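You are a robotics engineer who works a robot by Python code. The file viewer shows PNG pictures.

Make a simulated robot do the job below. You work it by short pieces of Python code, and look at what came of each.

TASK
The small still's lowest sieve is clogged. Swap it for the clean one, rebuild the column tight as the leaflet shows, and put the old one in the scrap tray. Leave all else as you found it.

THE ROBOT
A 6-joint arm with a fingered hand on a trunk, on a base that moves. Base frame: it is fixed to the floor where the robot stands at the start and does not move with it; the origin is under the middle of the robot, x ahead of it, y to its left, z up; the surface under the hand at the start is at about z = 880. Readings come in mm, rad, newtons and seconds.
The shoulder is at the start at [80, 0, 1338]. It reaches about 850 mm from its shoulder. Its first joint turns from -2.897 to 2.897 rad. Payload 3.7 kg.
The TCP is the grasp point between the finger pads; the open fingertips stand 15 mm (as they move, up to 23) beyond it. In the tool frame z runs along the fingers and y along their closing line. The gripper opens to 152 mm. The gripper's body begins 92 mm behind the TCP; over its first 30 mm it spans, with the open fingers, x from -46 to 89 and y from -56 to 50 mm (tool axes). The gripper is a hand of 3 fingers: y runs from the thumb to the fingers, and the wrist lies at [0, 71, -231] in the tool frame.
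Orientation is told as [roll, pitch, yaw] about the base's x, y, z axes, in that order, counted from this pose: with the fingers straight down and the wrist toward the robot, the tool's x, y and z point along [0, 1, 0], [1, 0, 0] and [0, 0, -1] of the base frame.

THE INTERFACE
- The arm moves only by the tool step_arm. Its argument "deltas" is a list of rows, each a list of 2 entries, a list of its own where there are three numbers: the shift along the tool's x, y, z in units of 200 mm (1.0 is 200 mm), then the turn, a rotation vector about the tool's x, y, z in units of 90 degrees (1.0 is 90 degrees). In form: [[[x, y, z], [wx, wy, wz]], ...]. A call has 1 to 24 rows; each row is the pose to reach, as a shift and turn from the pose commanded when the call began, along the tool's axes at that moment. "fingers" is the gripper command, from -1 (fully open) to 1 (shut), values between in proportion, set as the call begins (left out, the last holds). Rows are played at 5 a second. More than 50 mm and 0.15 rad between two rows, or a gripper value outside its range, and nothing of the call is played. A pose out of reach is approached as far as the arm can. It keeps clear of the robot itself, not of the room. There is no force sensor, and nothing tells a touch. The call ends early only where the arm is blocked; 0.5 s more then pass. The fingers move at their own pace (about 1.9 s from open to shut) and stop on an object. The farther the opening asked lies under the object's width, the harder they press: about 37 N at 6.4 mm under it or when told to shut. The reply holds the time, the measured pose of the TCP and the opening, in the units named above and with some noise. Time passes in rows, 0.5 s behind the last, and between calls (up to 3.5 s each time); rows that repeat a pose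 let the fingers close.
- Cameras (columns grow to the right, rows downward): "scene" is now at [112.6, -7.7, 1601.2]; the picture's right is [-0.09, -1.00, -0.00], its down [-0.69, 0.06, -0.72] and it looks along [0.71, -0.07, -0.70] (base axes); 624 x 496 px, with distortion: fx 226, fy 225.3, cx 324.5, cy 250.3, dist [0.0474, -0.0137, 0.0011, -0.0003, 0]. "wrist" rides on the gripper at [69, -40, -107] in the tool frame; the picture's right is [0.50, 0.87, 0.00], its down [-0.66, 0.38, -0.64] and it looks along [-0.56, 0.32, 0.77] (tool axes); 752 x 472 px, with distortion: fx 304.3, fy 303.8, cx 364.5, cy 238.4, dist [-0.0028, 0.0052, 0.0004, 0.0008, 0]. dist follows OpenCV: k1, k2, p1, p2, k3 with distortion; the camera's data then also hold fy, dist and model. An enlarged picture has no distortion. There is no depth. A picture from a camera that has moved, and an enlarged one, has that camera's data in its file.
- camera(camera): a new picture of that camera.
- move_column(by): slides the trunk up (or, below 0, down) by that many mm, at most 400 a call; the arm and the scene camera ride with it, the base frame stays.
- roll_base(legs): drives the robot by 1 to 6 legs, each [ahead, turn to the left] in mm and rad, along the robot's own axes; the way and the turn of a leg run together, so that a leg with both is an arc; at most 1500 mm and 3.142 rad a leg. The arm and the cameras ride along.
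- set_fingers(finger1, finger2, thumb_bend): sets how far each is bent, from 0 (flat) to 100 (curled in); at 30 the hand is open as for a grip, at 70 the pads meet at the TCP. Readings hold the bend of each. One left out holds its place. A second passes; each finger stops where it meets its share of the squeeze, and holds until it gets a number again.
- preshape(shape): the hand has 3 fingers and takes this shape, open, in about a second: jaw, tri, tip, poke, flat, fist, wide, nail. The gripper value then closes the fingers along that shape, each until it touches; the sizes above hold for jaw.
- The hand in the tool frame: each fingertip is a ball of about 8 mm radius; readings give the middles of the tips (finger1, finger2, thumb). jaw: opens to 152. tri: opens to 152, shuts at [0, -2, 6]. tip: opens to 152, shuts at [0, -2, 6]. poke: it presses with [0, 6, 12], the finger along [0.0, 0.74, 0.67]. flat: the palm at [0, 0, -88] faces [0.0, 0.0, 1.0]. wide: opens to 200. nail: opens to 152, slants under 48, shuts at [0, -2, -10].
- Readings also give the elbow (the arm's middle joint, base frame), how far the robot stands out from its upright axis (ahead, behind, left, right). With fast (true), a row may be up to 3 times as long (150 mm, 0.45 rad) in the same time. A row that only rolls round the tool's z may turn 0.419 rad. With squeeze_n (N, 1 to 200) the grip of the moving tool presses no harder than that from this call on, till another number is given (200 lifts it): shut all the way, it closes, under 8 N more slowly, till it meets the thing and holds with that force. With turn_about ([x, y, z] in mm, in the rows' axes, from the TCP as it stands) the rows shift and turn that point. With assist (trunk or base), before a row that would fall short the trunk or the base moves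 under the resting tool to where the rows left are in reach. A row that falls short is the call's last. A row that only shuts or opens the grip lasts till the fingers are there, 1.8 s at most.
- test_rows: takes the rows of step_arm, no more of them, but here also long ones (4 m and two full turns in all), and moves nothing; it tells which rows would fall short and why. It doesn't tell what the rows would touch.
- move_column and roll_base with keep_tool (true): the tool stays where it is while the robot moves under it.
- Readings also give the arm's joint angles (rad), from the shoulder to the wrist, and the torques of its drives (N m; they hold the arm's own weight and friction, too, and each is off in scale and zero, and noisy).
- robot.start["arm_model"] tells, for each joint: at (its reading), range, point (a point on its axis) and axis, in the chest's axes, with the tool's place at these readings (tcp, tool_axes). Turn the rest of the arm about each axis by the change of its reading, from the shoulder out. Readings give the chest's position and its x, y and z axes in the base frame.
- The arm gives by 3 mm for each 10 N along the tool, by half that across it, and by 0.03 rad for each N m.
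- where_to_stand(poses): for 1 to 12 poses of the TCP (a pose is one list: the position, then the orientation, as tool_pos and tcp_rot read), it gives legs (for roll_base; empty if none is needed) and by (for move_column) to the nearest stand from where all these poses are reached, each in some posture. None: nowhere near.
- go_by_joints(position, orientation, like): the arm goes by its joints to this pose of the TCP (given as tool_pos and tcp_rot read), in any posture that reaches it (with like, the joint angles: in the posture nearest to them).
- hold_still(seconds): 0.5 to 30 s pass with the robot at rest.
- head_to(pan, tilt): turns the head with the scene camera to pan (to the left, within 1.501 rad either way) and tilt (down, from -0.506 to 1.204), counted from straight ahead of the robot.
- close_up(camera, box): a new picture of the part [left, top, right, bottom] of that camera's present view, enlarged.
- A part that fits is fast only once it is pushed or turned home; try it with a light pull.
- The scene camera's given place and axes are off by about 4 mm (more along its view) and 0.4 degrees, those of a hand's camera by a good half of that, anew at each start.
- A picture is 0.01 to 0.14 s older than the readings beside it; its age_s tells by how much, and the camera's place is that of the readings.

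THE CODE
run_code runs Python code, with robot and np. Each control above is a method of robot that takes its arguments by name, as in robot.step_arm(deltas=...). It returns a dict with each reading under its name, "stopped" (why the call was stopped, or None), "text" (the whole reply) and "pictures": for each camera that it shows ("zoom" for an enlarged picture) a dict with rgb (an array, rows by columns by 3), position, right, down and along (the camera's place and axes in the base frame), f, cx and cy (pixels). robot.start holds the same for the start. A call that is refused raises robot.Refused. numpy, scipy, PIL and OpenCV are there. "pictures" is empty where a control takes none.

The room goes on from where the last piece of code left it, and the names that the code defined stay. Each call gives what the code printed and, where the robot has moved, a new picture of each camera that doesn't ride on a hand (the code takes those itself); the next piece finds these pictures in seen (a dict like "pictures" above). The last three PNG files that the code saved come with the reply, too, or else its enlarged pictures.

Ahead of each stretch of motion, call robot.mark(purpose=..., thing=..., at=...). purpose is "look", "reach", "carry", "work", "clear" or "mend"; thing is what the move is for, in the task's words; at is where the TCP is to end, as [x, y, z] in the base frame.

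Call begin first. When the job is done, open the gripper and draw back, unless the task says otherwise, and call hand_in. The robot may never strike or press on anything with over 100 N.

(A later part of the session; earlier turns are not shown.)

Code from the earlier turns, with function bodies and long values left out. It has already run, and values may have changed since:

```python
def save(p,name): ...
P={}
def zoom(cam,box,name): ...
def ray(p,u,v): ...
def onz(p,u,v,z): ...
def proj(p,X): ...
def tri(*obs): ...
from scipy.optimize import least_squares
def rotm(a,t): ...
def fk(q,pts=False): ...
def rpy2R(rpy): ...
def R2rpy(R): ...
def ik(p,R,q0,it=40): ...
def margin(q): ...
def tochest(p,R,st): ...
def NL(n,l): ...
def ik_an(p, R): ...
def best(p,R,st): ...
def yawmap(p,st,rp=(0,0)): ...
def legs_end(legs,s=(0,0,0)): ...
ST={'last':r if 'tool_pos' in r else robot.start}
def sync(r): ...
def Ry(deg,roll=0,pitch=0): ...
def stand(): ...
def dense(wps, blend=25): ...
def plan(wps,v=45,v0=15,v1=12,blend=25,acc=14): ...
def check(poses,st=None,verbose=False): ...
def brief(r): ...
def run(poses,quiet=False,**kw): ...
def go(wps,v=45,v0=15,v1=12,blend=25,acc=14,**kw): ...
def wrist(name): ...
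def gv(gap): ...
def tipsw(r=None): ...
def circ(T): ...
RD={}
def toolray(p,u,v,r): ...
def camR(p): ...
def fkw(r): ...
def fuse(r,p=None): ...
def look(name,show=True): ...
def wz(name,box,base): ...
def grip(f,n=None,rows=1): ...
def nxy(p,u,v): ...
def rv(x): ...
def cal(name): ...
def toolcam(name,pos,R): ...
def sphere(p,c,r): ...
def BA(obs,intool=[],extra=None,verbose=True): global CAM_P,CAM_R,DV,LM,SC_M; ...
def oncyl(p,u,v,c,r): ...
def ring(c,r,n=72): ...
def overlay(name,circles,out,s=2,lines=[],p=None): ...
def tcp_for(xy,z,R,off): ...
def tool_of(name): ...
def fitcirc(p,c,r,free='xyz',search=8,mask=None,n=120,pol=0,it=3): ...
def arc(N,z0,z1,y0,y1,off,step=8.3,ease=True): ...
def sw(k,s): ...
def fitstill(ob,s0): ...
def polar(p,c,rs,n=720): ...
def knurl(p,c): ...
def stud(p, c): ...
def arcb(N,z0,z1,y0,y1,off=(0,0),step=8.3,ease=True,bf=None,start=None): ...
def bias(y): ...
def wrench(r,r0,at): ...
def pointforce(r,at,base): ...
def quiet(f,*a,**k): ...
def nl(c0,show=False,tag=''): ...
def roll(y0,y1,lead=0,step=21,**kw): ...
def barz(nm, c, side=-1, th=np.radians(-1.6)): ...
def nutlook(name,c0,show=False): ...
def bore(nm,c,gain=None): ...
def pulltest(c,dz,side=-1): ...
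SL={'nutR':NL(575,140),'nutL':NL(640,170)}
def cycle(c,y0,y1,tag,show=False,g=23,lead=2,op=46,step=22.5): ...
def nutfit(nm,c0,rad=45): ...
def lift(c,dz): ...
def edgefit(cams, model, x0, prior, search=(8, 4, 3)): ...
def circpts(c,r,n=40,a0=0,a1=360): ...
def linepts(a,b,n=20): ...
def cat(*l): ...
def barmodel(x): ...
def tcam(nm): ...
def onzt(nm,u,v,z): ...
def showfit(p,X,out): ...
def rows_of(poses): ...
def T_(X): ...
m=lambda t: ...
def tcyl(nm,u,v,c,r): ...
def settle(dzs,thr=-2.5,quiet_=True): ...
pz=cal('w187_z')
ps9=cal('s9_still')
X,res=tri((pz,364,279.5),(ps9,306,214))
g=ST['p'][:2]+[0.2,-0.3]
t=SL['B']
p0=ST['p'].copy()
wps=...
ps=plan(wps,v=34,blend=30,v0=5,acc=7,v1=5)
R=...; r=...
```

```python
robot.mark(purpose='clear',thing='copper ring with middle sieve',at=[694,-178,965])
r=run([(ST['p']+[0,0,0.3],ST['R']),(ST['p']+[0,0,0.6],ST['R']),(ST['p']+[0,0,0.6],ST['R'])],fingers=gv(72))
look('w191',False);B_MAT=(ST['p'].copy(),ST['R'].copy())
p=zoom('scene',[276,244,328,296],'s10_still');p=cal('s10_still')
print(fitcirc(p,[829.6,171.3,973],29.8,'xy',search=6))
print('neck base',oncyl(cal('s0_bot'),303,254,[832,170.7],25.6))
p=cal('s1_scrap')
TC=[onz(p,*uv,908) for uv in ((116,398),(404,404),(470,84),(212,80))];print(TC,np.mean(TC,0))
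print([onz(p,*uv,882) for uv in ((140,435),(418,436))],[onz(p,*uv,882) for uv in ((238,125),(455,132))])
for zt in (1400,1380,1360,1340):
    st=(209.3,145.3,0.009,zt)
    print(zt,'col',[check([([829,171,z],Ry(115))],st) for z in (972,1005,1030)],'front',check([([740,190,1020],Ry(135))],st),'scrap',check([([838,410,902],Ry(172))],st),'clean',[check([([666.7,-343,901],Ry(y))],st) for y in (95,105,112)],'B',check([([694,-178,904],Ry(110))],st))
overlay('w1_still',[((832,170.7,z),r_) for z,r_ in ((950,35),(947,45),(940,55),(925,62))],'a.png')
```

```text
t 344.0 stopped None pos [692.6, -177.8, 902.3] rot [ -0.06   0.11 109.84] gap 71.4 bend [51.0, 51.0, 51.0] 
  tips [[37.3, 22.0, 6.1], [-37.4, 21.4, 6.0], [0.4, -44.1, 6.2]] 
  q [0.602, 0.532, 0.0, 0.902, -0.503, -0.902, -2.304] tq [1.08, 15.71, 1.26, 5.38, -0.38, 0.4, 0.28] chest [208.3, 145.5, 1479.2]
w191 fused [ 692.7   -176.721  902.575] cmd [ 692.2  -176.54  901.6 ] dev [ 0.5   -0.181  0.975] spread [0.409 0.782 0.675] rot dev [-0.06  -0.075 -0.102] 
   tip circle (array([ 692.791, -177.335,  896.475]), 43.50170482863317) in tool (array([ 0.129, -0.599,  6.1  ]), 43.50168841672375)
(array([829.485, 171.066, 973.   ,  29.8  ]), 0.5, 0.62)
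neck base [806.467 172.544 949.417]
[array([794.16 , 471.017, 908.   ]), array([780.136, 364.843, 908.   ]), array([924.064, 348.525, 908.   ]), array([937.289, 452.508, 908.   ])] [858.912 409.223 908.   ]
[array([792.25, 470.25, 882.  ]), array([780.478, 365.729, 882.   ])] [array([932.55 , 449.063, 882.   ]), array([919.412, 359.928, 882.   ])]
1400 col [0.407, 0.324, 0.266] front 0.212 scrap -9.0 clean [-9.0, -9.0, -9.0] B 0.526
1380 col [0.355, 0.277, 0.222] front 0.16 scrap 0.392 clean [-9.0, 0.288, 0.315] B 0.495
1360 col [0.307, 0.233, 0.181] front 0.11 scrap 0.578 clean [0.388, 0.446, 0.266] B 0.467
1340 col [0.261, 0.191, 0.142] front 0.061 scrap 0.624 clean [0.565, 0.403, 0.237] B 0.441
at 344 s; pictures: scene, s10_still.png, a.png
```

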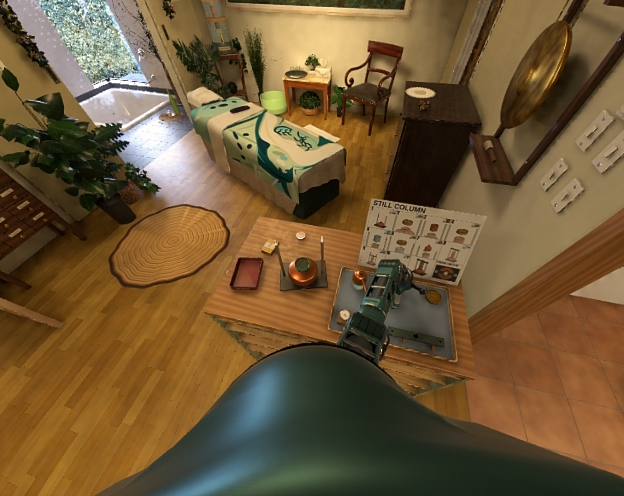

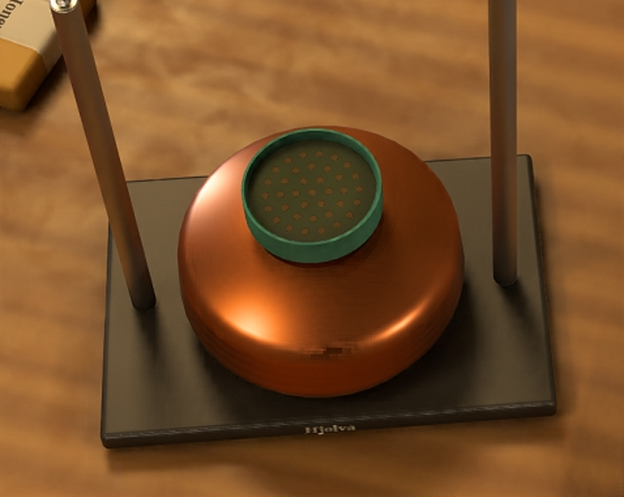

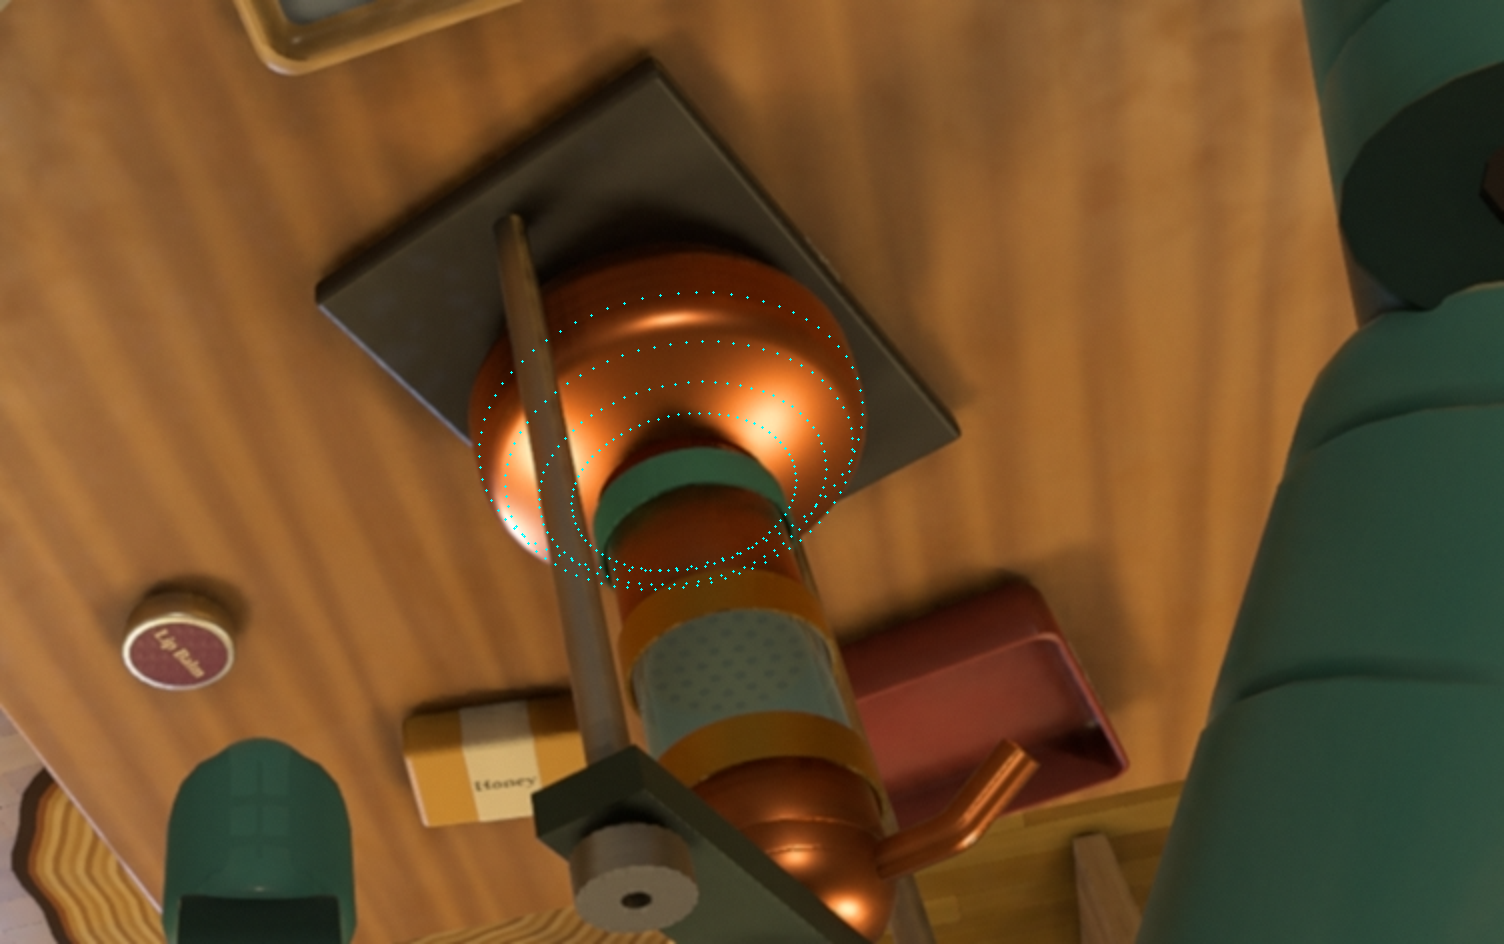

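```python
p0=ST['p'].copy();R=Ry(115)
ps1=plan([(p0+[0,0,58],Ry(110))],v=26,v0=7,acc=8,v1=26)
save_=ST['p'].copy();ST['p']=ps1[-1][0].copy()
ps2=plan([(p0+[-2,6,85],Ry(110)),([700,-40,1075],Ry(115)),([745,160,1122],Ry(124)),([829.2,171.3,1124],R)],v=44,v0=26,acc=8,v1=6,blend=28);ST['p']=save_
ps=ps1+ps2;print(len(ps),check(ps))
if check(ps)>0.02:
    robot.mark(purpose='reach',thing='clogged sieve',at=[829.5,171,974])
    r=run(ps,quiet=True)
    if abs(r['tool_pos'][1]-171.3)<3.5:
        c0=r['chest position'][2];r=robot.move_column(by=-118);ST['last']=r;brief(r);ST['p']=ST['p']+[0,0,-118]
        look('w192');wz('w192_z',[265,80,475,260],'w192')
```

```text
19 0.129
t 350.2 stopped None pos [830.4, 171.3, 1009.9] rot [ -0.06   0.17 115.11] gap 71.5 bend [51.0, 51.0, 51.0] 
  tips [[37.3, 22.0, 6.1], [-37.4, 21.4, 6.0], [0.4, -44.1, 6.2]] 
  q [-0.164, 0.806, 0.0, 1.241, -0.689, -1.772, -2.077] tq [0.8, 17.72, 1.8, 4.71, -0.46, 0.3, 0.48] chest [208.8, 145.8, 1360.4]
w192 fused [ 830.334  170.854 1009.155] cmd [ 829.2  171.3 1006. ] dev [ 1.134 -0.446  3.155] spread [0.09  0.608 0.894] rot dev [-0.173 -0.081  0.134] 
   tip circle (array([ 830.48 ,  170.238, 1003.055]), 43.501733124291626) in tool (array([ 0.129, -0.599,  6.1  ]), 43.50168841672375)
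at 350 s; pictures: scene, w192.png, w192_z.png
```

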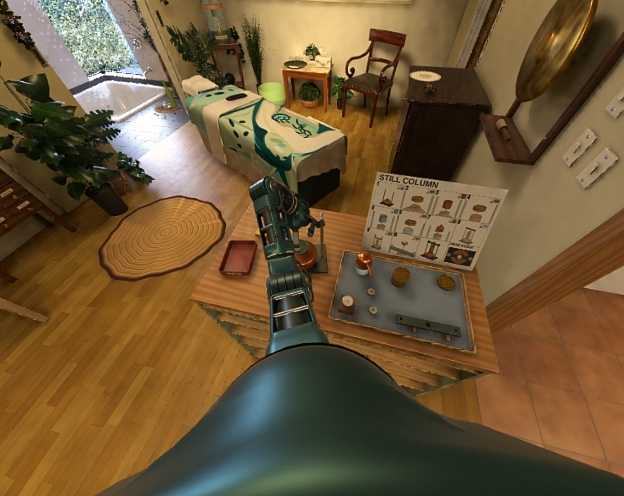

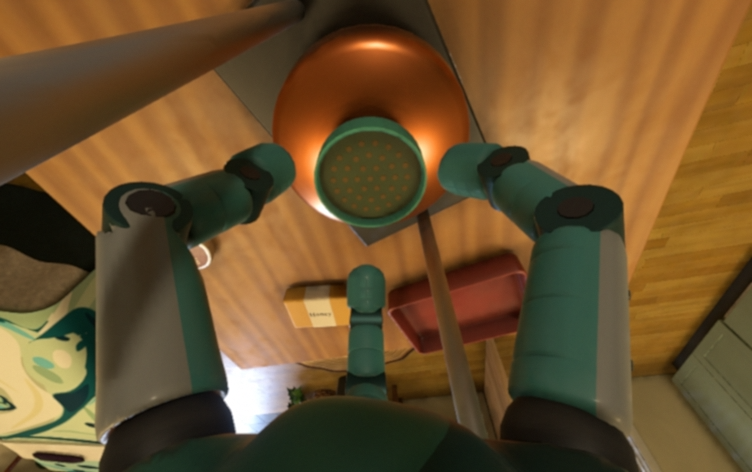

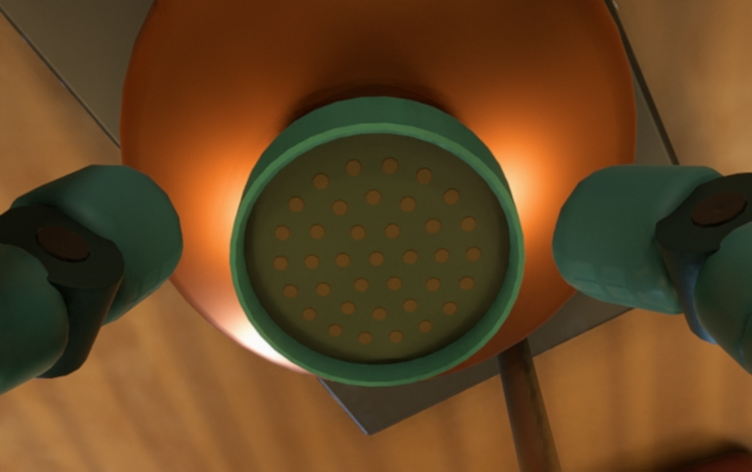

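```python
def rimfit(nm,pts,r=29.9,z0=35):
    tc=tcam(nm)
    def f(x): return [np.linalg.norm(onz(tc,u,v,x[2])[:2]-x[:2])-r for u,v in pts]
    s=least_squares(f,[0,0,z0]);x=fitcirc(tc,s.x,r,'xyz',search=3,it=2);return s.x,x
def tow(nm,v): p=P[nm];return p['tp']+p['tR']@np.array(v[:3])
a,b=rimfit('w187_z',((210,275),(517.5,265),(362,142),(366,407)));print('mid',a,b,tow('w187_z',a))
a,b=rimfit('w192_z',((230,255),(524,255),(375,122),(377,386)));print('low',a,b,tow('w192_z',a))
LOW=tow('w192_z',a)
d=P['w192']['tR']@np.array([a[0],a[1],0]);dz=a[2]-1.0
print(d,dz)
tgt=ST['p']+[d[0],d[1],-dz+1.0]
r=go([(tgt,R)],v=12,v0=9,v1=4,acc=4)
look('w193',False);wz('w193_z',[265,110,475,310],'w193')
```

```text
mid [-0.408 -0.74  29.034] (array([-0.234, -0.927, 28.065, 29.9  ]), 0.18, 0.92) [ 829.823  171.961 1021.723]
low [ 1.22   1.314 36.477] (array([ 1.301,  1.235, 36.308, 29.9  ]), 0.25, 0.96) [828.723 171.415 972.673]
[-1.663  0.671 -0.004] 35.47719726415655
t 351.7 stopped None pos [828.5, 171.7, 974.6] rot [  0.06   0.17 115.11] gap 71.5 bend [51.0, 51.0, 51.0] 
  tips [[37.3, 22.0, 6.1], [-37.4, 21.4, 6.0], [0.4, -44.1, 6.2]] 
  q [-0.166, 0.763, 0.0, 1.192, -0.679, -1.702, -2.016] tq [1.06, 17.43, 0.84, 4.48, -0.52, 0.37, 0.38] chest [208.9, 145.8, 1360.3]
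w193 fused [828.441 171.734 973.818] cmd [827.537 171.971 971.523] dev [ 0.904 -0.237  2.295] spread [0.253 0.294 0.642] rot dev [-0.171 -0.029  0.127] 
   tip circle (array([828.581, 171.119, 967.719]), 43.50175750301266) in tool (array([ 0.129, -0.599,  6.1  ]), 43.50168841672375)
at 352 s; pictures: scene, w193_z.png
```

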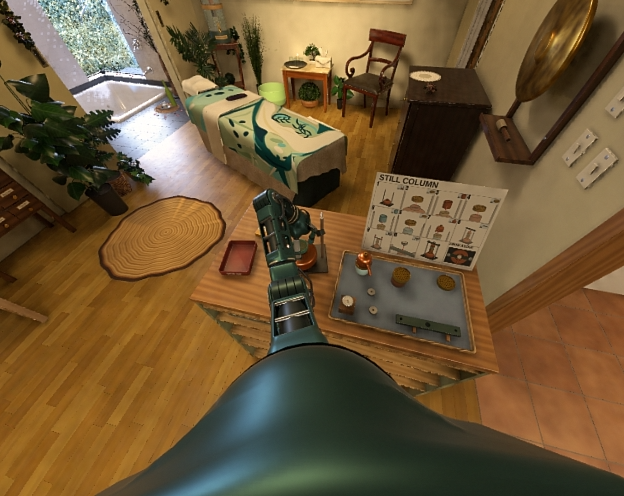

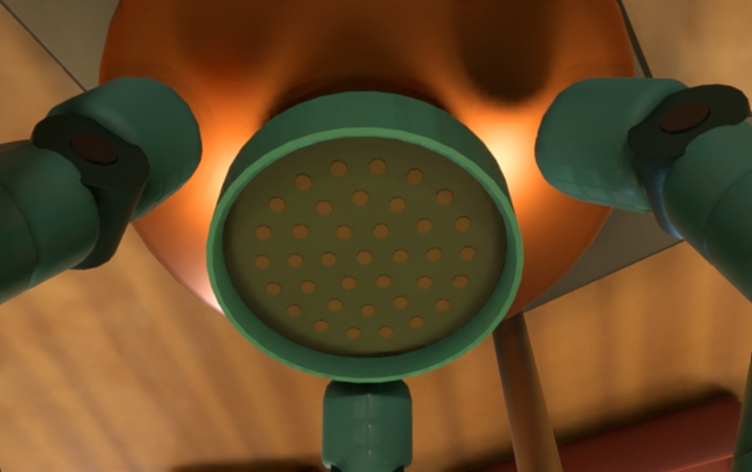

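```python
r=grip(1,10)
look('w194',False);LOW_PICK=(ST['p'].copy(),ST['R'].copy())
robot.mark(purpose='carry',thing='clogged sieve',at=[838,410,905])
r=go([(ST['p']+[0,0,30],R)],v=9,v0=3,v1=6,acc=2.5)
look('w195');wz('w195_z',[265,80,475,310],'w195')
```

```text
t 353.9 stopped None pos [829.5, 169.6, 975.0] rot [  0.06   0.17 115.11] gap 55.2 bend [56.0, 56.0, 55.0] 
  tips [[31.2, 18.1, 6.1], [-30.3, 17.5, 6.2], [-0.3, -34.3, 6.2]] 
  q [-0.162, 0.766, 0.0, 1.187, -0.679, -1.698, -2.018] tq [0.68, 18.23, 1.16, 5.62, -0.62, 0.13, 0.25] chest [209.2, 145.8, 1360.3]
w194 fused [829.666 169.677 974.048] cmd [827.537 171.971 971.523] dev [ 2.128 -2.295  2.525] spread [0.248 0.168 0.719] rot dev [-0.207 -0.026  0.123] 
   tip circle (array([828.764, 170.133, 967.88 ]), 35.12942640412374) in tool (array([0.616, 0.818, 6.167]), 35.12951261757202)
t 355.4 stopped None pos [828.9, 170.0, 1005.0] rot [  0.06   0.17 115.11] gap 55.4 bend [56.0, 56.0, 55.0] 
  tips [[31.2, 18.1, 6.1], [-30.3, 17.5, 6.2], [-0.3, -34.3, 6.2]] 
  q [-0.162, 0.796, 0.0, 1.246, -0.688, -1.766, -2.072] tq [0.67, 18.46, 0.77, 4.48, -0.55, 0.31, 0.38] chest [209.2, 145.7, 1360.3]
w195 fused [ 829.569  169.978 1004.497] cmd [ 827.537  171.971 1001.523] dev [ 2.032 -1.994  2.974] spread [0.5   0.052 0.555] rot dev [-0.184 -0.098  0.078] 
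   tip circle (array([828.675, 170.437, 998.329]), 35.129466719228084) in tool (array([0.616, 0.818, 6.167]), 35.12951261757202)
at 355 s; pictures: scene, w195.png, w195_z.png
```

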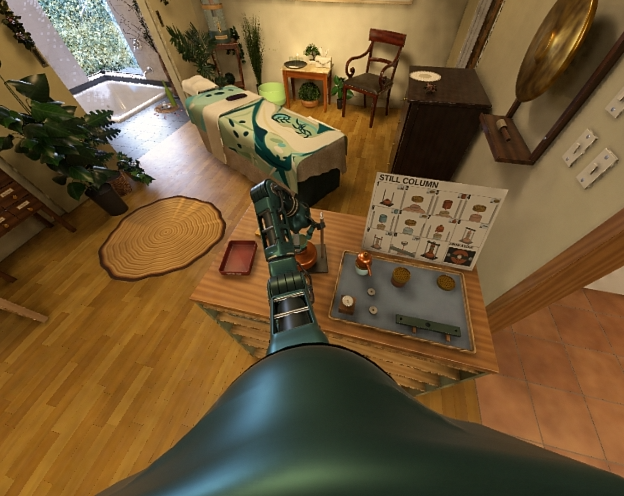

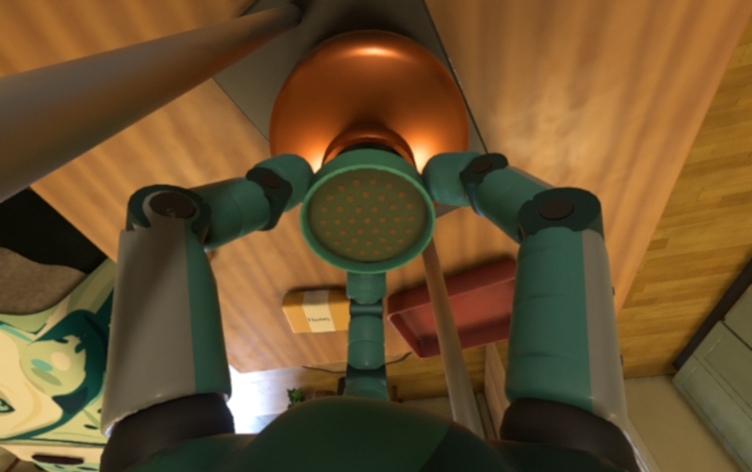

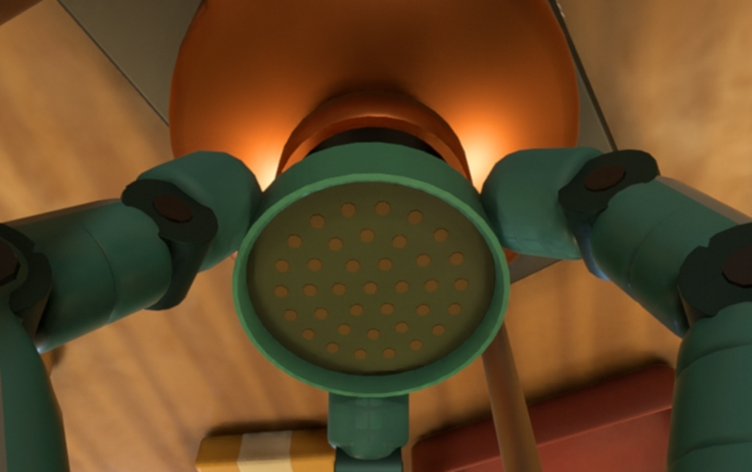

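```python
def pol(r_,az,z): return [r_*np.cos(np.radians(az)),r_*np.sin(np.radians(az)),z]
HANDPTS=[(pol(88,-30,-95),16),(pol(88,-30,-120),16),(pol(65,-30,-105),18)]+[(pol(65,a,-45),11) for a in (30,150,270)]+[(pol(44,a,6),10) for a in (30,150,270)]+[([0,0,-115],52),([0,25,-175],42),([0,60,-220],45)]
RODS=[np.array([827.5,89.0]),np.array([831.8,252.8])]
def rodclear(ps):
    w=999
    for p_,R_ in ps:
        for v,rad in HANDPTS:
            X=p_+R_@np.array(v,float)
            for c_ in RODS: w=min(w,np.hypot(np.linalg.norm(X[:2]-c_),max(0,X[2]-1133))-rad-5.4)
    return round(float(w),1)
p0=ST['p'].copy();TS=np.array([842,410.0]);R=Ry(172)
wps=[(p0+[-50,1,3],Ry(116)),([728,195,1005],Ry(130)),([735,350,985],Ry(160)),([815,408,960],R),([TS[0],TS[1],935],R)]
ps=plan(wps,v=40,blend=30,v0=6,acc=8,v1=6);print(len(ps),check(ps),rodclear(ps),rodclear(ps[6:]))
if check(ps)>0.02 and rodclear(ps)>1:
    r=run(ps);look('w196')
```

```text
16 0.098 9.7 31.9
t 359.3 stopped None pos [843.2, 409.5, 937.4] rot [ -0.06   0.11 172.23] gap 55.1 bend [56.0, 56.0, 55.0] 
  tips [[31.2, 18.1, 6.1], [-30.3, 17.5, 6.2], [-0.3, -34.3, 6.2]] 
  q [-0.504, 0.913, 0.0, 0.745, -0.449, -1.11, -2.405] tq [1.25, 21.13, 1.42, 5.56, -0.38, 0.46, 0.28] chest [209.1, 145.9, 1360.3]
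w196 fused [843.01  409.726 937.188] cmd [842. 410. 935.] dev [ 1.01  -0.274  2.188] spread [0.212 0.176 0.423] rot dev [ 0.013 -0.097  0.231] 
   tip circle (array([842.127, 409.228, 931.02 ]), 35.12952872383111) in tool (array([0.616, 0.818, 6.167]), 35.12951261757202)
at 359 s; pictures: scene, w196.png
```

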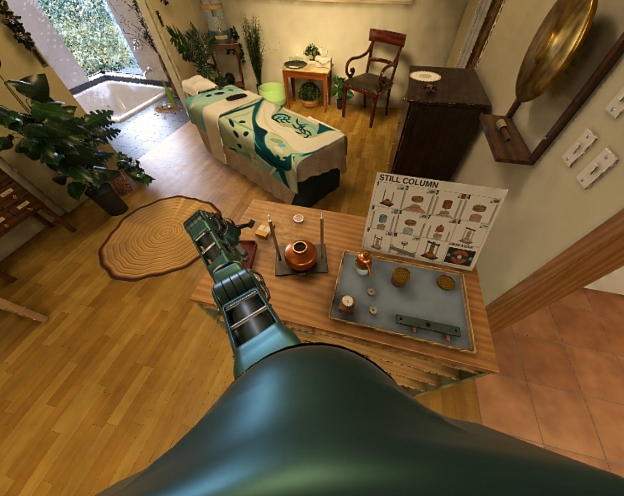

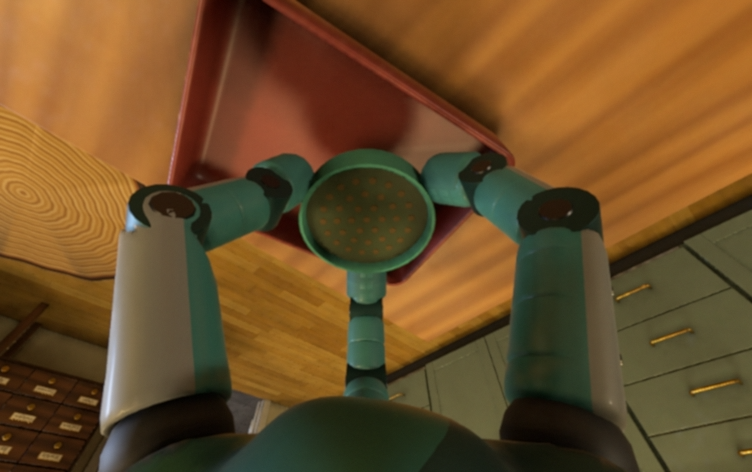

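```python
p=cal('w196')
cs=[onz(p,*uv,908) for uv in ((514,160),(397,283),(168,192),(290,0),(200,3))];print(cs)
u=np.array([np.cos(np.radians(-7)),np.sin(np.radians(-7))]);v=np.array([-u[1],u[0]])
print([round(float((c_[:2]-P['w196']['tp'][:2])@v),1) for c_ in cs])
off=((cs[0][:2]+cs[1][:2])/2-P['w196']['tp'][:2])@v;print('side offset',off)
if abs(off)<6:
    tgt=ST['p']+np.r_[v*off,-34.5]
    r=go([(ST['p']+np.r_[v*off,-8],R),(tgt,R)],v=12,v0=8,v1=4,acc=4,blend=0)
    look('w197',False);print(pointforce(r,tipsw().mean(0),np.array(RD['w196']['joint torques'])))
    robot.mark(purpose='clear',thing='clogged sieve',at=[842,410,960])
    r=grip(gv(67));look('w198')
```

```text
[array([784.789, 367.248, 908.   ]), array([797.49 , 467.507, 908.   ]), array([938.439, 449.981, 908.   ]), array([897.764, 348.385, 908.   ]), array([927.109, 361.318, 908.   ])]
[-49.3, 51.8, 51.6, -54.2, -37.8]
side offset 1.2728346319855623
t 360.8 stopped None pos [843.6, 410.5, 904.4] rot [  0.06   0.   172.23] gap 54.5 bend [56.0, 56.0, 56.0] 
  tips [[31.2, 18.1, 6.1], [-30.3, 17.5, 6.2], [-0.3, -34.3, 6.2]] 
  q [-0.506, 0.956, 0.0, 0.527, -0.497, -0.958, -2.313] tq [1.31, 18.16, 0.87, 4.96, -0.52, 0.11, 0.3] chest [208.9, 146.2, 1360.4]
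w197 fused [843.764 410.787 904.438] cmd [842.155 411.263 900.5  ] dev [ 1.609 -0.476  3.938] spread [0.723 0.239 0.747] rot dev [-0.117  0.044  0.255] 
   tip circle (array([842.866, 410.274, 898.272]), 35.129397177966275) in tool (array([0.616, 0.818, 6.167]), 35.12951261757202)
(array([-0.074, -0.609, -3.105]), array([6.61]))
t 362.3 stopped None pos [844.2, 411.1, 905.7] rot [ -0.11   0.   172.23] gap 66.4 bend [53.0, 53.0, 52.0] 
  tips [[35.7, 20.9, 6.5], [-34.9, 20.5, 5.8], [-0.6, -42.1, 5.6]] 
  q [-0.504, 0.958, 0.0, 0.527, -0.494, -0.956, -2.314] tq [1.1, 16.9, 0.93, 3.62, -0.27, 0.19, 0.27] chest [208.5, 145.7, 1360.4]
w198 fused [844.036 411.008 906.067] cmd [842.155 411.263 900.5  ] dev [ 1.881 -0.255  5.567] spread [0.183 0.184 0.978] rot dev [ 0.091 -0.027  0.233] 
   tip circle (array([844.75 , 410.394, 900.1  ]), 41.326336291594075) in tool (array([ 0.522, -0.788,  5.967]), 41.32674357711805)
at 362 s; pictures: scene, w198.png
```

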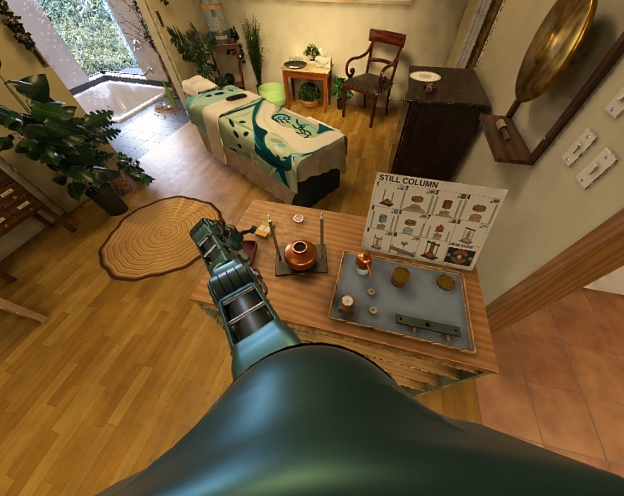

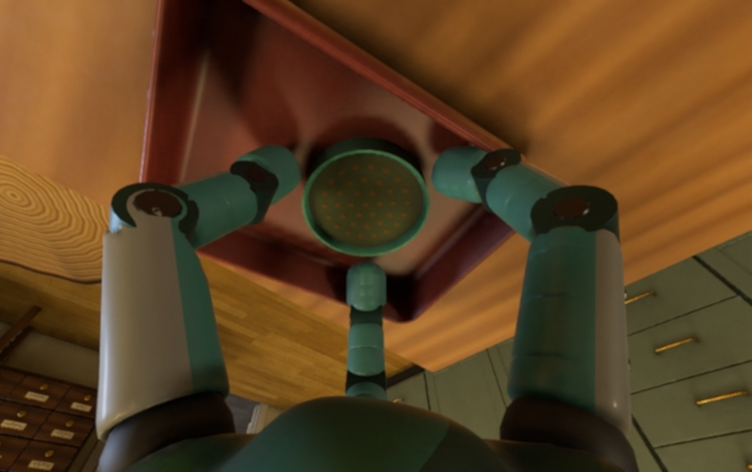

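```python
wz('w198_z',[265,110,475,310],'w198')
a,b=rimfit('w198',((302,203),(431,203),(367,149),(367,256)),z0=10);b=fitcirc(tcam('w198_z'),a,29.9,'xyz',search=4);print(a,b,tow('w198',b[0]))
p=zoom('scene',[268,208,332,280],'s11_still');p=zoom('scene',[420,262,472,304],'s11_clean')
CS=fitcirc(cal('s11_clean'),[666.7,-342.9,895.4],29.9,'xy',search=8);print(CS)
p0=ST['p'].copy();R=Ry(106);t=CS[0][:2]
ps1=plan([(p0+[0,0,40],Ry(172))],v=18,v0=7,acc=6,v1=18)
save_=ST['p'].copy();ST['p']=ps1[-1][0].copy();
ps2=plan([(p0+[-15,0,62],Ry(171)),([735,355,995],Ry(160)),([690,130,1015],Ry(145)),([660,-130,1005],Ry(122)),([t[0]-2,t[1]+8,965],R),([t[0]-0.8,t[1]+0.8,928],R)],v=48,v0=22,acc=10,v1=6,blend=30);ST['p']=save_
ps=ps1+ps2;print(len(ps),check(ps),rodclear(ps))
```

```text
[ 0.408 -0.481 11.241] (array([-0.339, -0.511, 11.899, 29.9  ]), 0.25, 1.0) [844.594 411.294 894.169]
(array([ 667.764, -343.529,  895.4  ,   29.9  ]), 0.27, 0.99)
26 0.12 33.3
at 362 s; pictures: w198_z.png, s11_still.png, s11_clean.png
```

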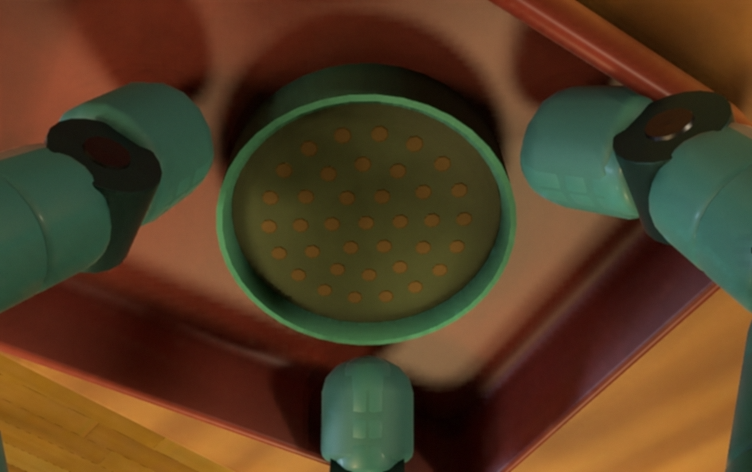

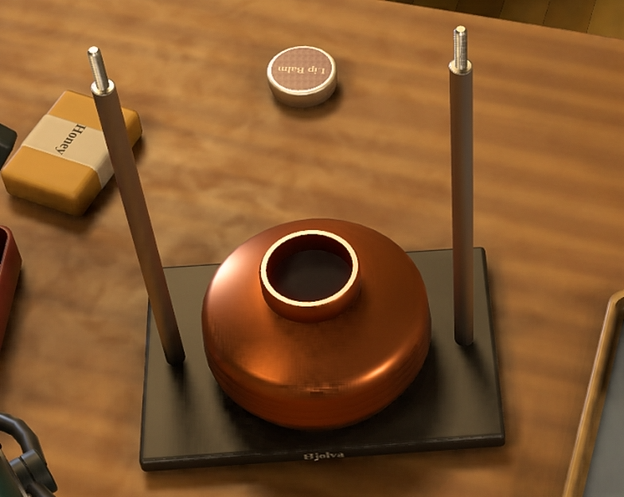

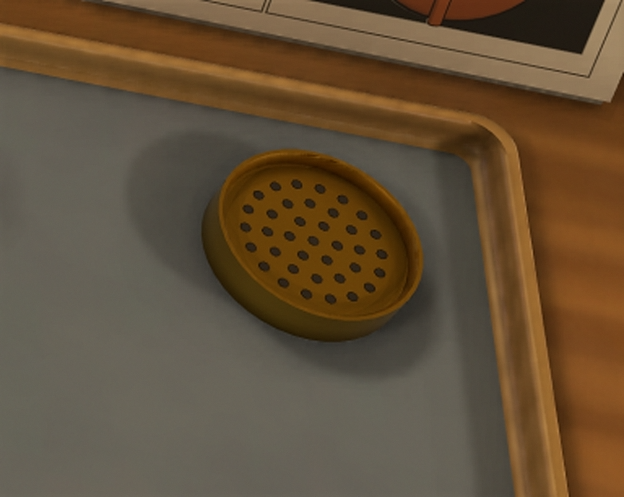

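```python
r=run(ps[:len(ps1)+1],quiet=True) if False else None
ps1=plan([(p0+[0,0,40],Ry(172))],v=20,v0=8,acc=7,v1=20)
save_=ST['p'].copy();ST['p']=ps1[-1][0].copy();
ps2=plan([(p0+[-15,0,62],Ry(171)),([735,355,995],Ry(160)),([690,130,1015],Ry(145)),([660,-130,1005],Ry(122)),([t[0]-2,t[1]+8,965],R),([t[0]-0.8,t[1]+0.8,928],R)],v=49,v0=28,acc=14,v1=7,blend=30);ST['p']=save_
ps=ps1+ps2;print(len(ps))
robot.mark(purpose='reach',thing='clean sieve',at=[667,-343,903])
r=run(ps);look('w199');wz('w199_z',[265,80,475,260],'w199')
p=zoom('scene',[205,228,275,288],'s12_scrap')
```

```text
24
!! t: 367.5
tool_pos: [670.3, -345.9, 934.7]
tcp_rot: [-0.001, 0.0, 1.85]
finger_gap: 67.4
shape: jaw
bend: [53.0, 52.0, 52.0]
fingertips: [[35.7, 20.9, 6.5], [-36.1, 21.2, 5.3], [-0.6, -42.1, 5.6]]
joint angles: [0.874, 0.922, 0.0, 0.716, -0.316, -1.005, -2.632]
joint torques: [0.65, 19.21, 1.22, 6.03, -0.35, 0.47, 0.4]
elbow: [478.8, -78.6, 1182.5]
joints allow a turn about the tool's z of: [0.349, -0.175]
trunk travel left (down, up): [-722.0, 118.0]
robot x, y, heading: [211.3, 145.9, 0.011]
stands out: [518.0, 268.0, 304.0, 577.0]
chest position: [209.0, 145.3, 1360.3]
chest axes: [[1.0, 0.009, -0.0001], [-0.009, 1.0, 0.0004], [0.0001, -0.0004, 1.0]]
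head pan, tilt: [-0.12, 0.92]
w199 fused [ 670.55  -345.488  934.391] cmd [ 670.3 -345.9  934.7] dev [ 0.25   0.412 -0.309] spread [0.194 0.312 0.289] rot dev [-0.025 -0.125  0.039] 
   tip circle (array([ 670.936, -345.718,  928.592]), 41.77876632978546) in tool (array([-0.289, -0.321,  5.8  ]), 41.77998696448208)
at 368 s; pictures: scene, w199.png, w199_z.png, s12_scrap.png
```

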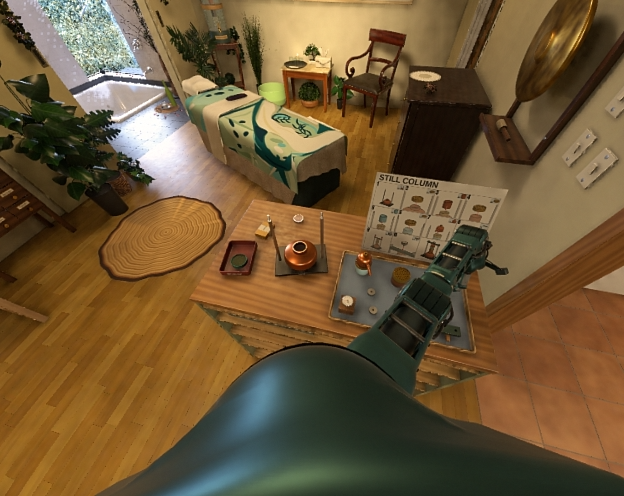

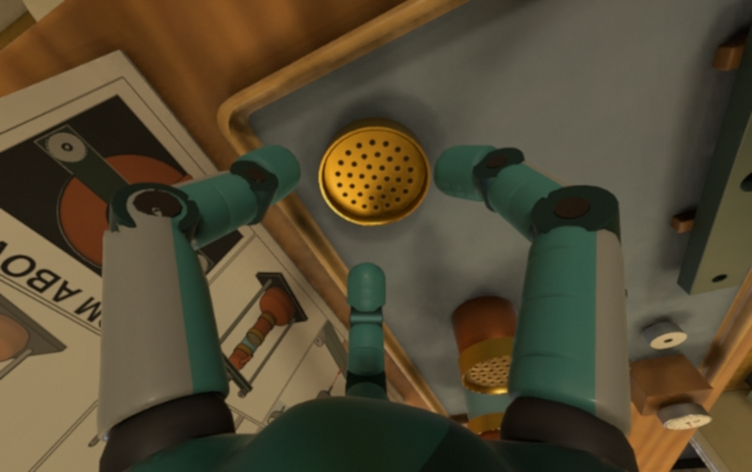

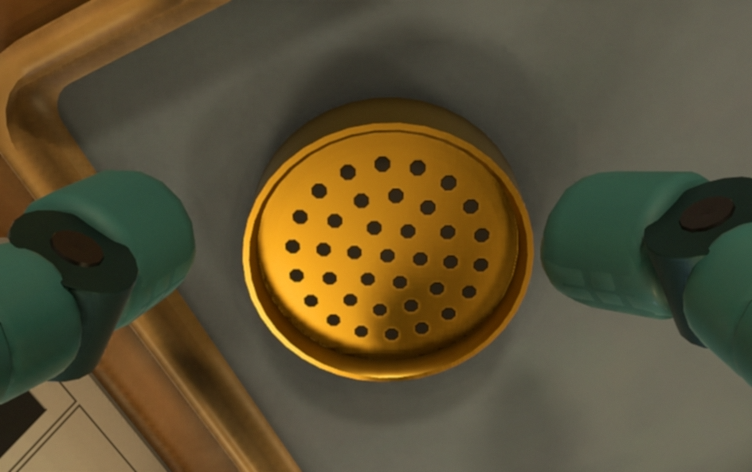

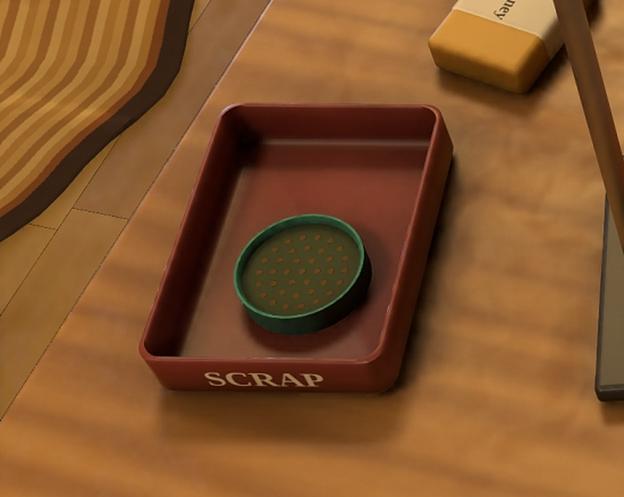

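```python
ST['R']=Ry(106);ST['p']=P['w199']['tp']-[0.5,-0.5,1.0]
a,b=rimfit('w199_z',((243,255),(533,252),(385,123),(388,381)));print(a,b,tow('w199_z',b[0]));a=b[0]
d=P['w199']['tR']@np.array([a[0],a[1],0]);dz=a[2]-7.0
B0=np.array(ST['last']['joint torques'])
r=go([(ST['p']+[d[0],d[1],-12],R),(ST['p']+[d[0],d[1],-dz],R)],v=10,v0=9,v1=3,acc=3,blend=0,fingers=gv(71))
look('w200',False);wz('w200_z',[265,110,475,310],'w200');print(pointforce(r,tipsw().mean(0),B0))
print(fitcirc(tcam('w200_z'),[0,0,7],29.9,'xyz',search=10))
```

```text
[ 1.391  3.864 39.629] (array([ 1.599,  3.632, 39.118, 29.9  ]), 0.23, 0.95) [ 668.133 -342.445  895.265]
t 369.0 stopped None pos [668.4, -340.0, 900.5] rot [ -0.06   0.   106.11] gap 71.0 bend [52.0, 51.0, 51.0] 
  tips [[38.2, 22.7, 5.6], [-38.3, 21.4, 5.6], [0.3, -43.8, 5.6]] 
  q [0.871, 0.922, 0.0, 0.585, -0.351, -0.883, -2.576] tq [0.49, 18.47, 0.98, 4.86, -0.28, 0.46, 0.45] chest [208.6, 146.0, 1360.4]
w200 fused [ 668.818 -340.557  900.72 ] cmd [ 667.51  -341.939  901.273] dev [ 1.309  1.382 -0.554] spread [0.637 0.433 0.475] rot dev [-0.045 -0.126  0.095] 
   tip circle (array([ 668.457, -340.421,  895.119]), 44.03824593757271) in tool (array([0.321, 0.238, 5.6  ]), 44.038307497494955)
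(array([ 0.535, -0.438, -2.825]), array([1.889]))
(array([ 1.022, -1.938,  4.724, 29.9  ]), 0.22, 1.0)
at 369 s; pictures: scene, w200_z.png
```

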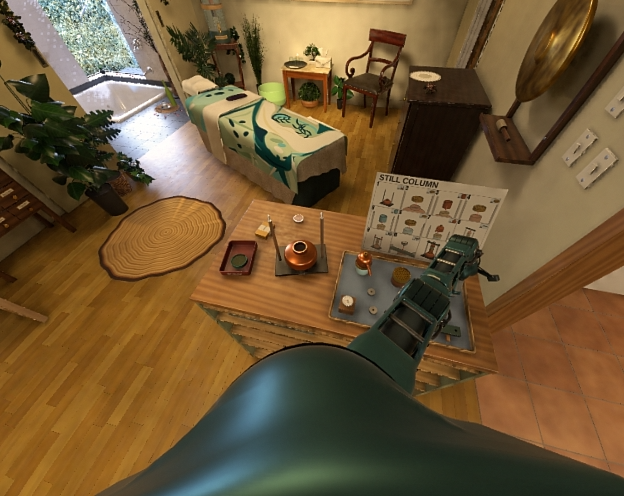

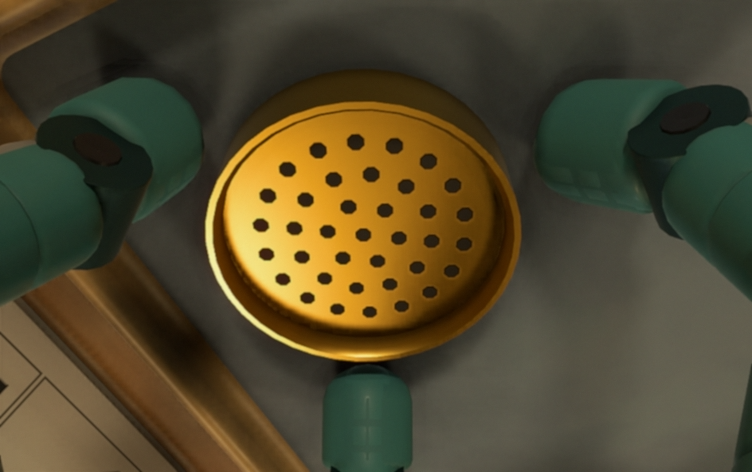

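```python
d=ST['R']@np.array([0.7,-1.5,0]);r=run([(ST['p']+d+[0,0,0.3],R)]*7,fingers=1,squeeze_n=10)
look('w201',False);wz('w201_z',[265,110,475,310],'w201');print(fitcirc(tcam('w201_z'),[0,0,4.7],29.9,'xyz',search=8))
robot.mark(purpose='carry',thing='clean sieve',at=[829,171,978])
r=go([(ST['p']+[0,0,22],R)],v=8,v0=3,v1=6,acc=2.5)
look('w202',False);wz('w202_z',[265,110,475,310],'w202');print(fitcirc(tcam('w202_z'),[0,0,4.7],29.9,'xyz',search=8))
```

```text
t 370.6 stopped None pos [666.0, -341.6, 900.0] rot [ -0.06   0.   106.11] gap 52.8 bend [55.0, 56.0, 56.0] 
  tips [[32.4, 17.7, 6.2], [-30.0, 17.0, 6.7], [0.3, -33.3, 5.1]] 
  q [0.874, 0.922, 0.0, 0.585, -0.347, -0.883, -2.58] tq [0.62, 19.08, 0.97, 5.25, -0.14, 0.55, 0.42] chest [208.6, 145.7, 1360.3]
w201 fused [ 666.901 -341.624  900.14 ] cmd [ 667.25  -343.574  901.573] dev [-0.35   1.95  -1.433] spread [0.659 0.099 0.223] rot dev [ 0.014 -0.143  0.087] 
   tip circle (array([ 665.144, -340.442,  894.138]), 34.941240166803524) in tool (array([1.376, 1.625, 6.   ]), 34.94113944674886)
(array([-1.512,  1.694,  7.265, 29.9  ]), 0.9, 0.59)
t 371.9 stopped None pos [667.7, -341.7, 920.9] rot [ -0.06   0.11 106.11] gap 52.7 bend [55.0, 56.0, 56.0] 
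  tips [[31.2, 17.9, 6.0], [-30.0, 17.0, 6.7], [0.3, -33.3, 5.1]] 
  q [0.874, 0.897, 0.0, 0.716, -0.321, -0.983, -2.623] tq [1.76, 20.11, 1.57, 5.85, -0.23, 0.42, 0.38] chest [209.2, 145.4, 1360.3]
w202 fused [ 667.979 -341.217  921.257] cmd [ 667.25  -343.574  923.573] dev [ 0.728  2.358 -2.316] spread [0.659 0.393 1.162] rot dev [-0.03  -0.159  0.086] 
   tip circle (array([ 666.831, -340.201,  915.322]), 34.60404463229557) in tool (array([0.838, 1.3  , 5.933]), 34.60410082170415)
(array([-1.202,  1.585,  7.218, 29.9  ]), 1.03, 0.53)
at 372 s; pictures: scene, w201_z.png, w202_z.png
```

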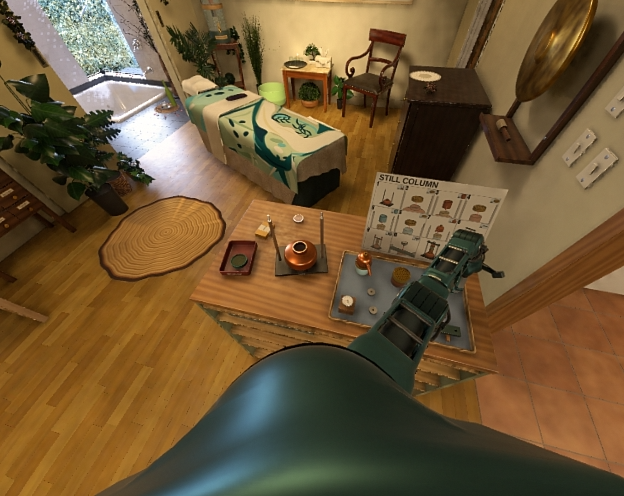

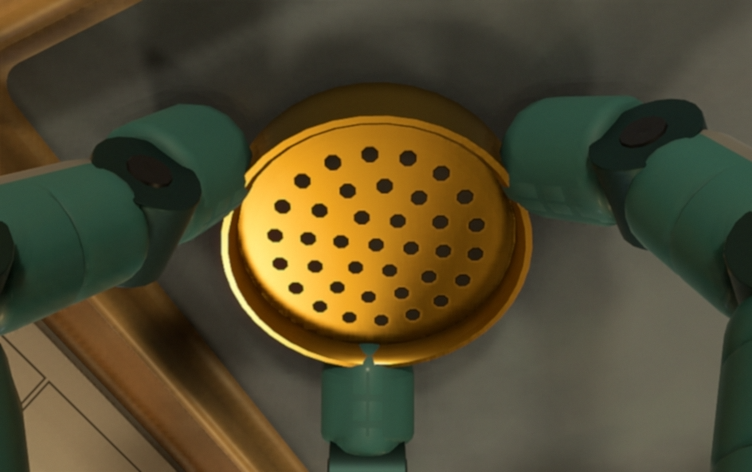

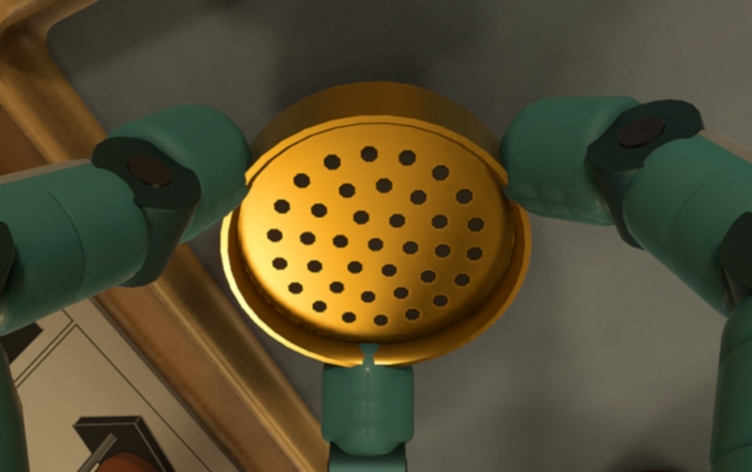

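```python
a,b=rimfit('w202_z',((220,245),(531,240),(376,114.5),(400,365)),z0=5);print(a,b);CL_IN=a.copy()
p=cal('s11_still');NK=fitcirc(p,onz(p,309,267,966),25.7,'xy',search=5,pol=-1);print(NK,onz(p,94,49,1130.2),onz(p,460.5,29,1130.2))
ST['p']=P['w202']['tp'].copy();R=Ry(115);p0=ST['p'].copy();t=tcp_for([829.3,171.1],1008,R,CL_IN)
wps=[(p0+[-3,10,50],Ry(108)),([655,-130,1012],R),([690,110,1018],Ry(122)),([745,t[1],1012],Ry(118)),(t,R)]
ps=plan(wps,v=40,blend=32,v0=8,acc=8,v1=5);print(len(ps),check(ps),rodclear(ps))
if check(ps)>0.02 and rodclear(ps)>1:
    r=run(ps);look('w203');wz('w203_z',[265,80,475,310],'w203')
```

```text
[-0.082  1.499  5.527] (array([-0.088,  1.48 ,  5.286, 29.9  ]), 0.26, 0.84)
(array([828.648, 171.171, 966.   ,  25.7  ]), 0.24, 1.0) [ 832.377  252.599 1130.2  ] [ 827.635   89.208 1130.2  ]
22 0.021 6.7
t 376.8 stopped None pos [827.6, 169.4, 1009.7] rot [ -0.11   0.17 115.05] gap 54.4 bend [56.0, 56.0, 56.0] 
  tips [[31.2, 17.9, 6.0], [-30.0, 17.0, 6.7], [0.3, -33.3, 5.1]] 
  q [-0.162, 0.796, 0.0, 1.262, -0.689, -1.78, -2.082] tq [0.22, 17.91, 0.76, 5.38, -0.68, 0.34, 0.33] chest [209.1, 145.6, 1360.3]
w203 fused [ 828.029  169.67  1008.855] cmd [ 829.86   169.707 1008.   ] dev [-1.831 -0.037  0.855] spread [0.441 0.2   0.92 ] rot dev [-0.107 -0.139  0.029] 
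   tip circle (array([ 826.734,  170.483, 1002.92 ]), 34.60323774351913) in tool (array([0.838, 1.3  , 5.933]), 34.60410082170415)
at 377 s; pictures: scene, w203.png, w203_z.png
```

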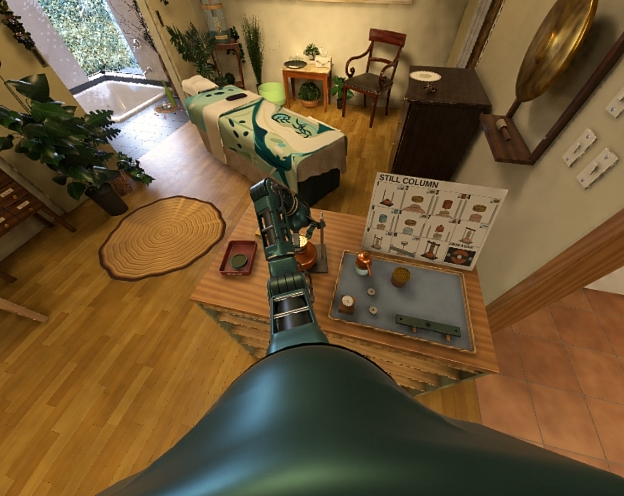

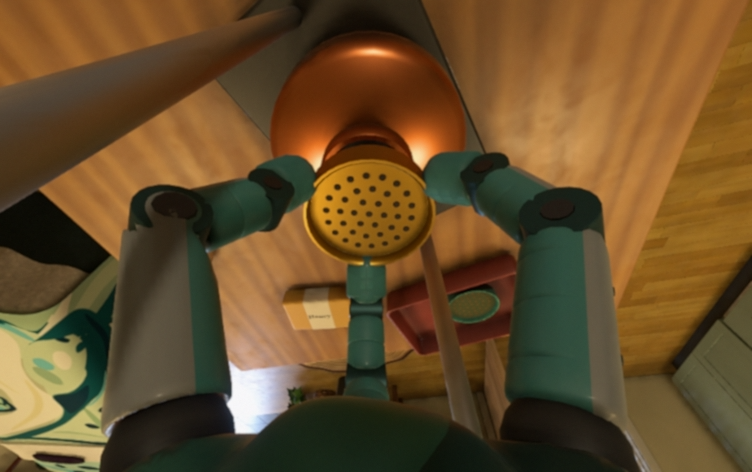

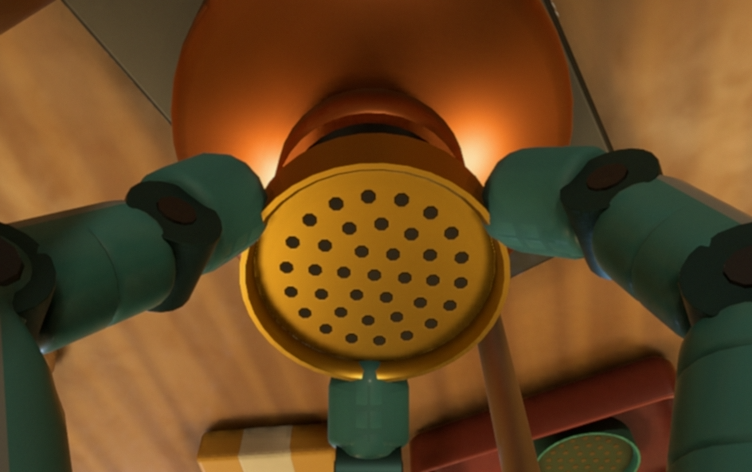

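```python
def arcfit(nm,c,r,half=50,search=5,pol=0):
    p=cal(nm);az=np.degrees(np.arctan2(p['position'][1]-c[1],p['position'][0]-c[0]))
    return fitcirc(p,c,r,'xy',search=search,mask=lambda t:np.abs((t-az+180)%360-180)<half,n=360,pol=pol)
for nm,uv in (('w195_z',(373,115)),('w203_z',(369,113))):
    p=cal(nm);X=onz(p,*uv,966);u=p['position'][:2]-X[:2];u/=np.linalg.norm(u);c_=np.r_[X[:2]-25.7*u,966]
    x=arcfit(nm,c_,25.7,search=4);xi=arcfit(nm,x[0][:3],22.5,half=35,search=6,pol=1);print(nm,c_,x,xi,'tool',P[nm]['tR'].T@(x[0][:3]-P[nm]['tp']))
a,b=rimfit('w195_z',((233,283),(510,283),(371,173),(370,396)),z0=1);print('old sieve in tool',a,b)
a,b=rimfit('w203_z',((239,270),(510,270),(372,163),(395,379)),z0=5);print('new sieve in tool',a,b)
overlay('w203_z',[(x[0][:3],25.7)],'a.png')
```

```text
w195_z [829.279 170.83  966.   ] (array([829.479, 170.938, 966.   ,  25.7  ]), 0.28, 0.94) (array([829.056, 170.434, 966.   ,  22.5  ]), 0.22, 1.0) tool [-0.318  1.048 38.494]
w203_z [829.594 170.765 966.   ] (array([828.878, 171.121, 966.   ,  25.7  ]), 0.25, 0.94) (array([828.459, 170.57 , 966.   ,  22.5  ]), 0.22, 0.99) tool [-1.322  1.073 42.854]
old sieve in tool [-0.589  0.758  0.272] (array([-0.494,  0.454, -0.087, 29.9  ]), 0.36, 1.0)
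new sieve in tool [-0.481  1.452  5.724] (array([-0.357,  1.368,  5.201, 29.9  ]), 0.3, 0.76)
at 377 s; pictures: a.png
```

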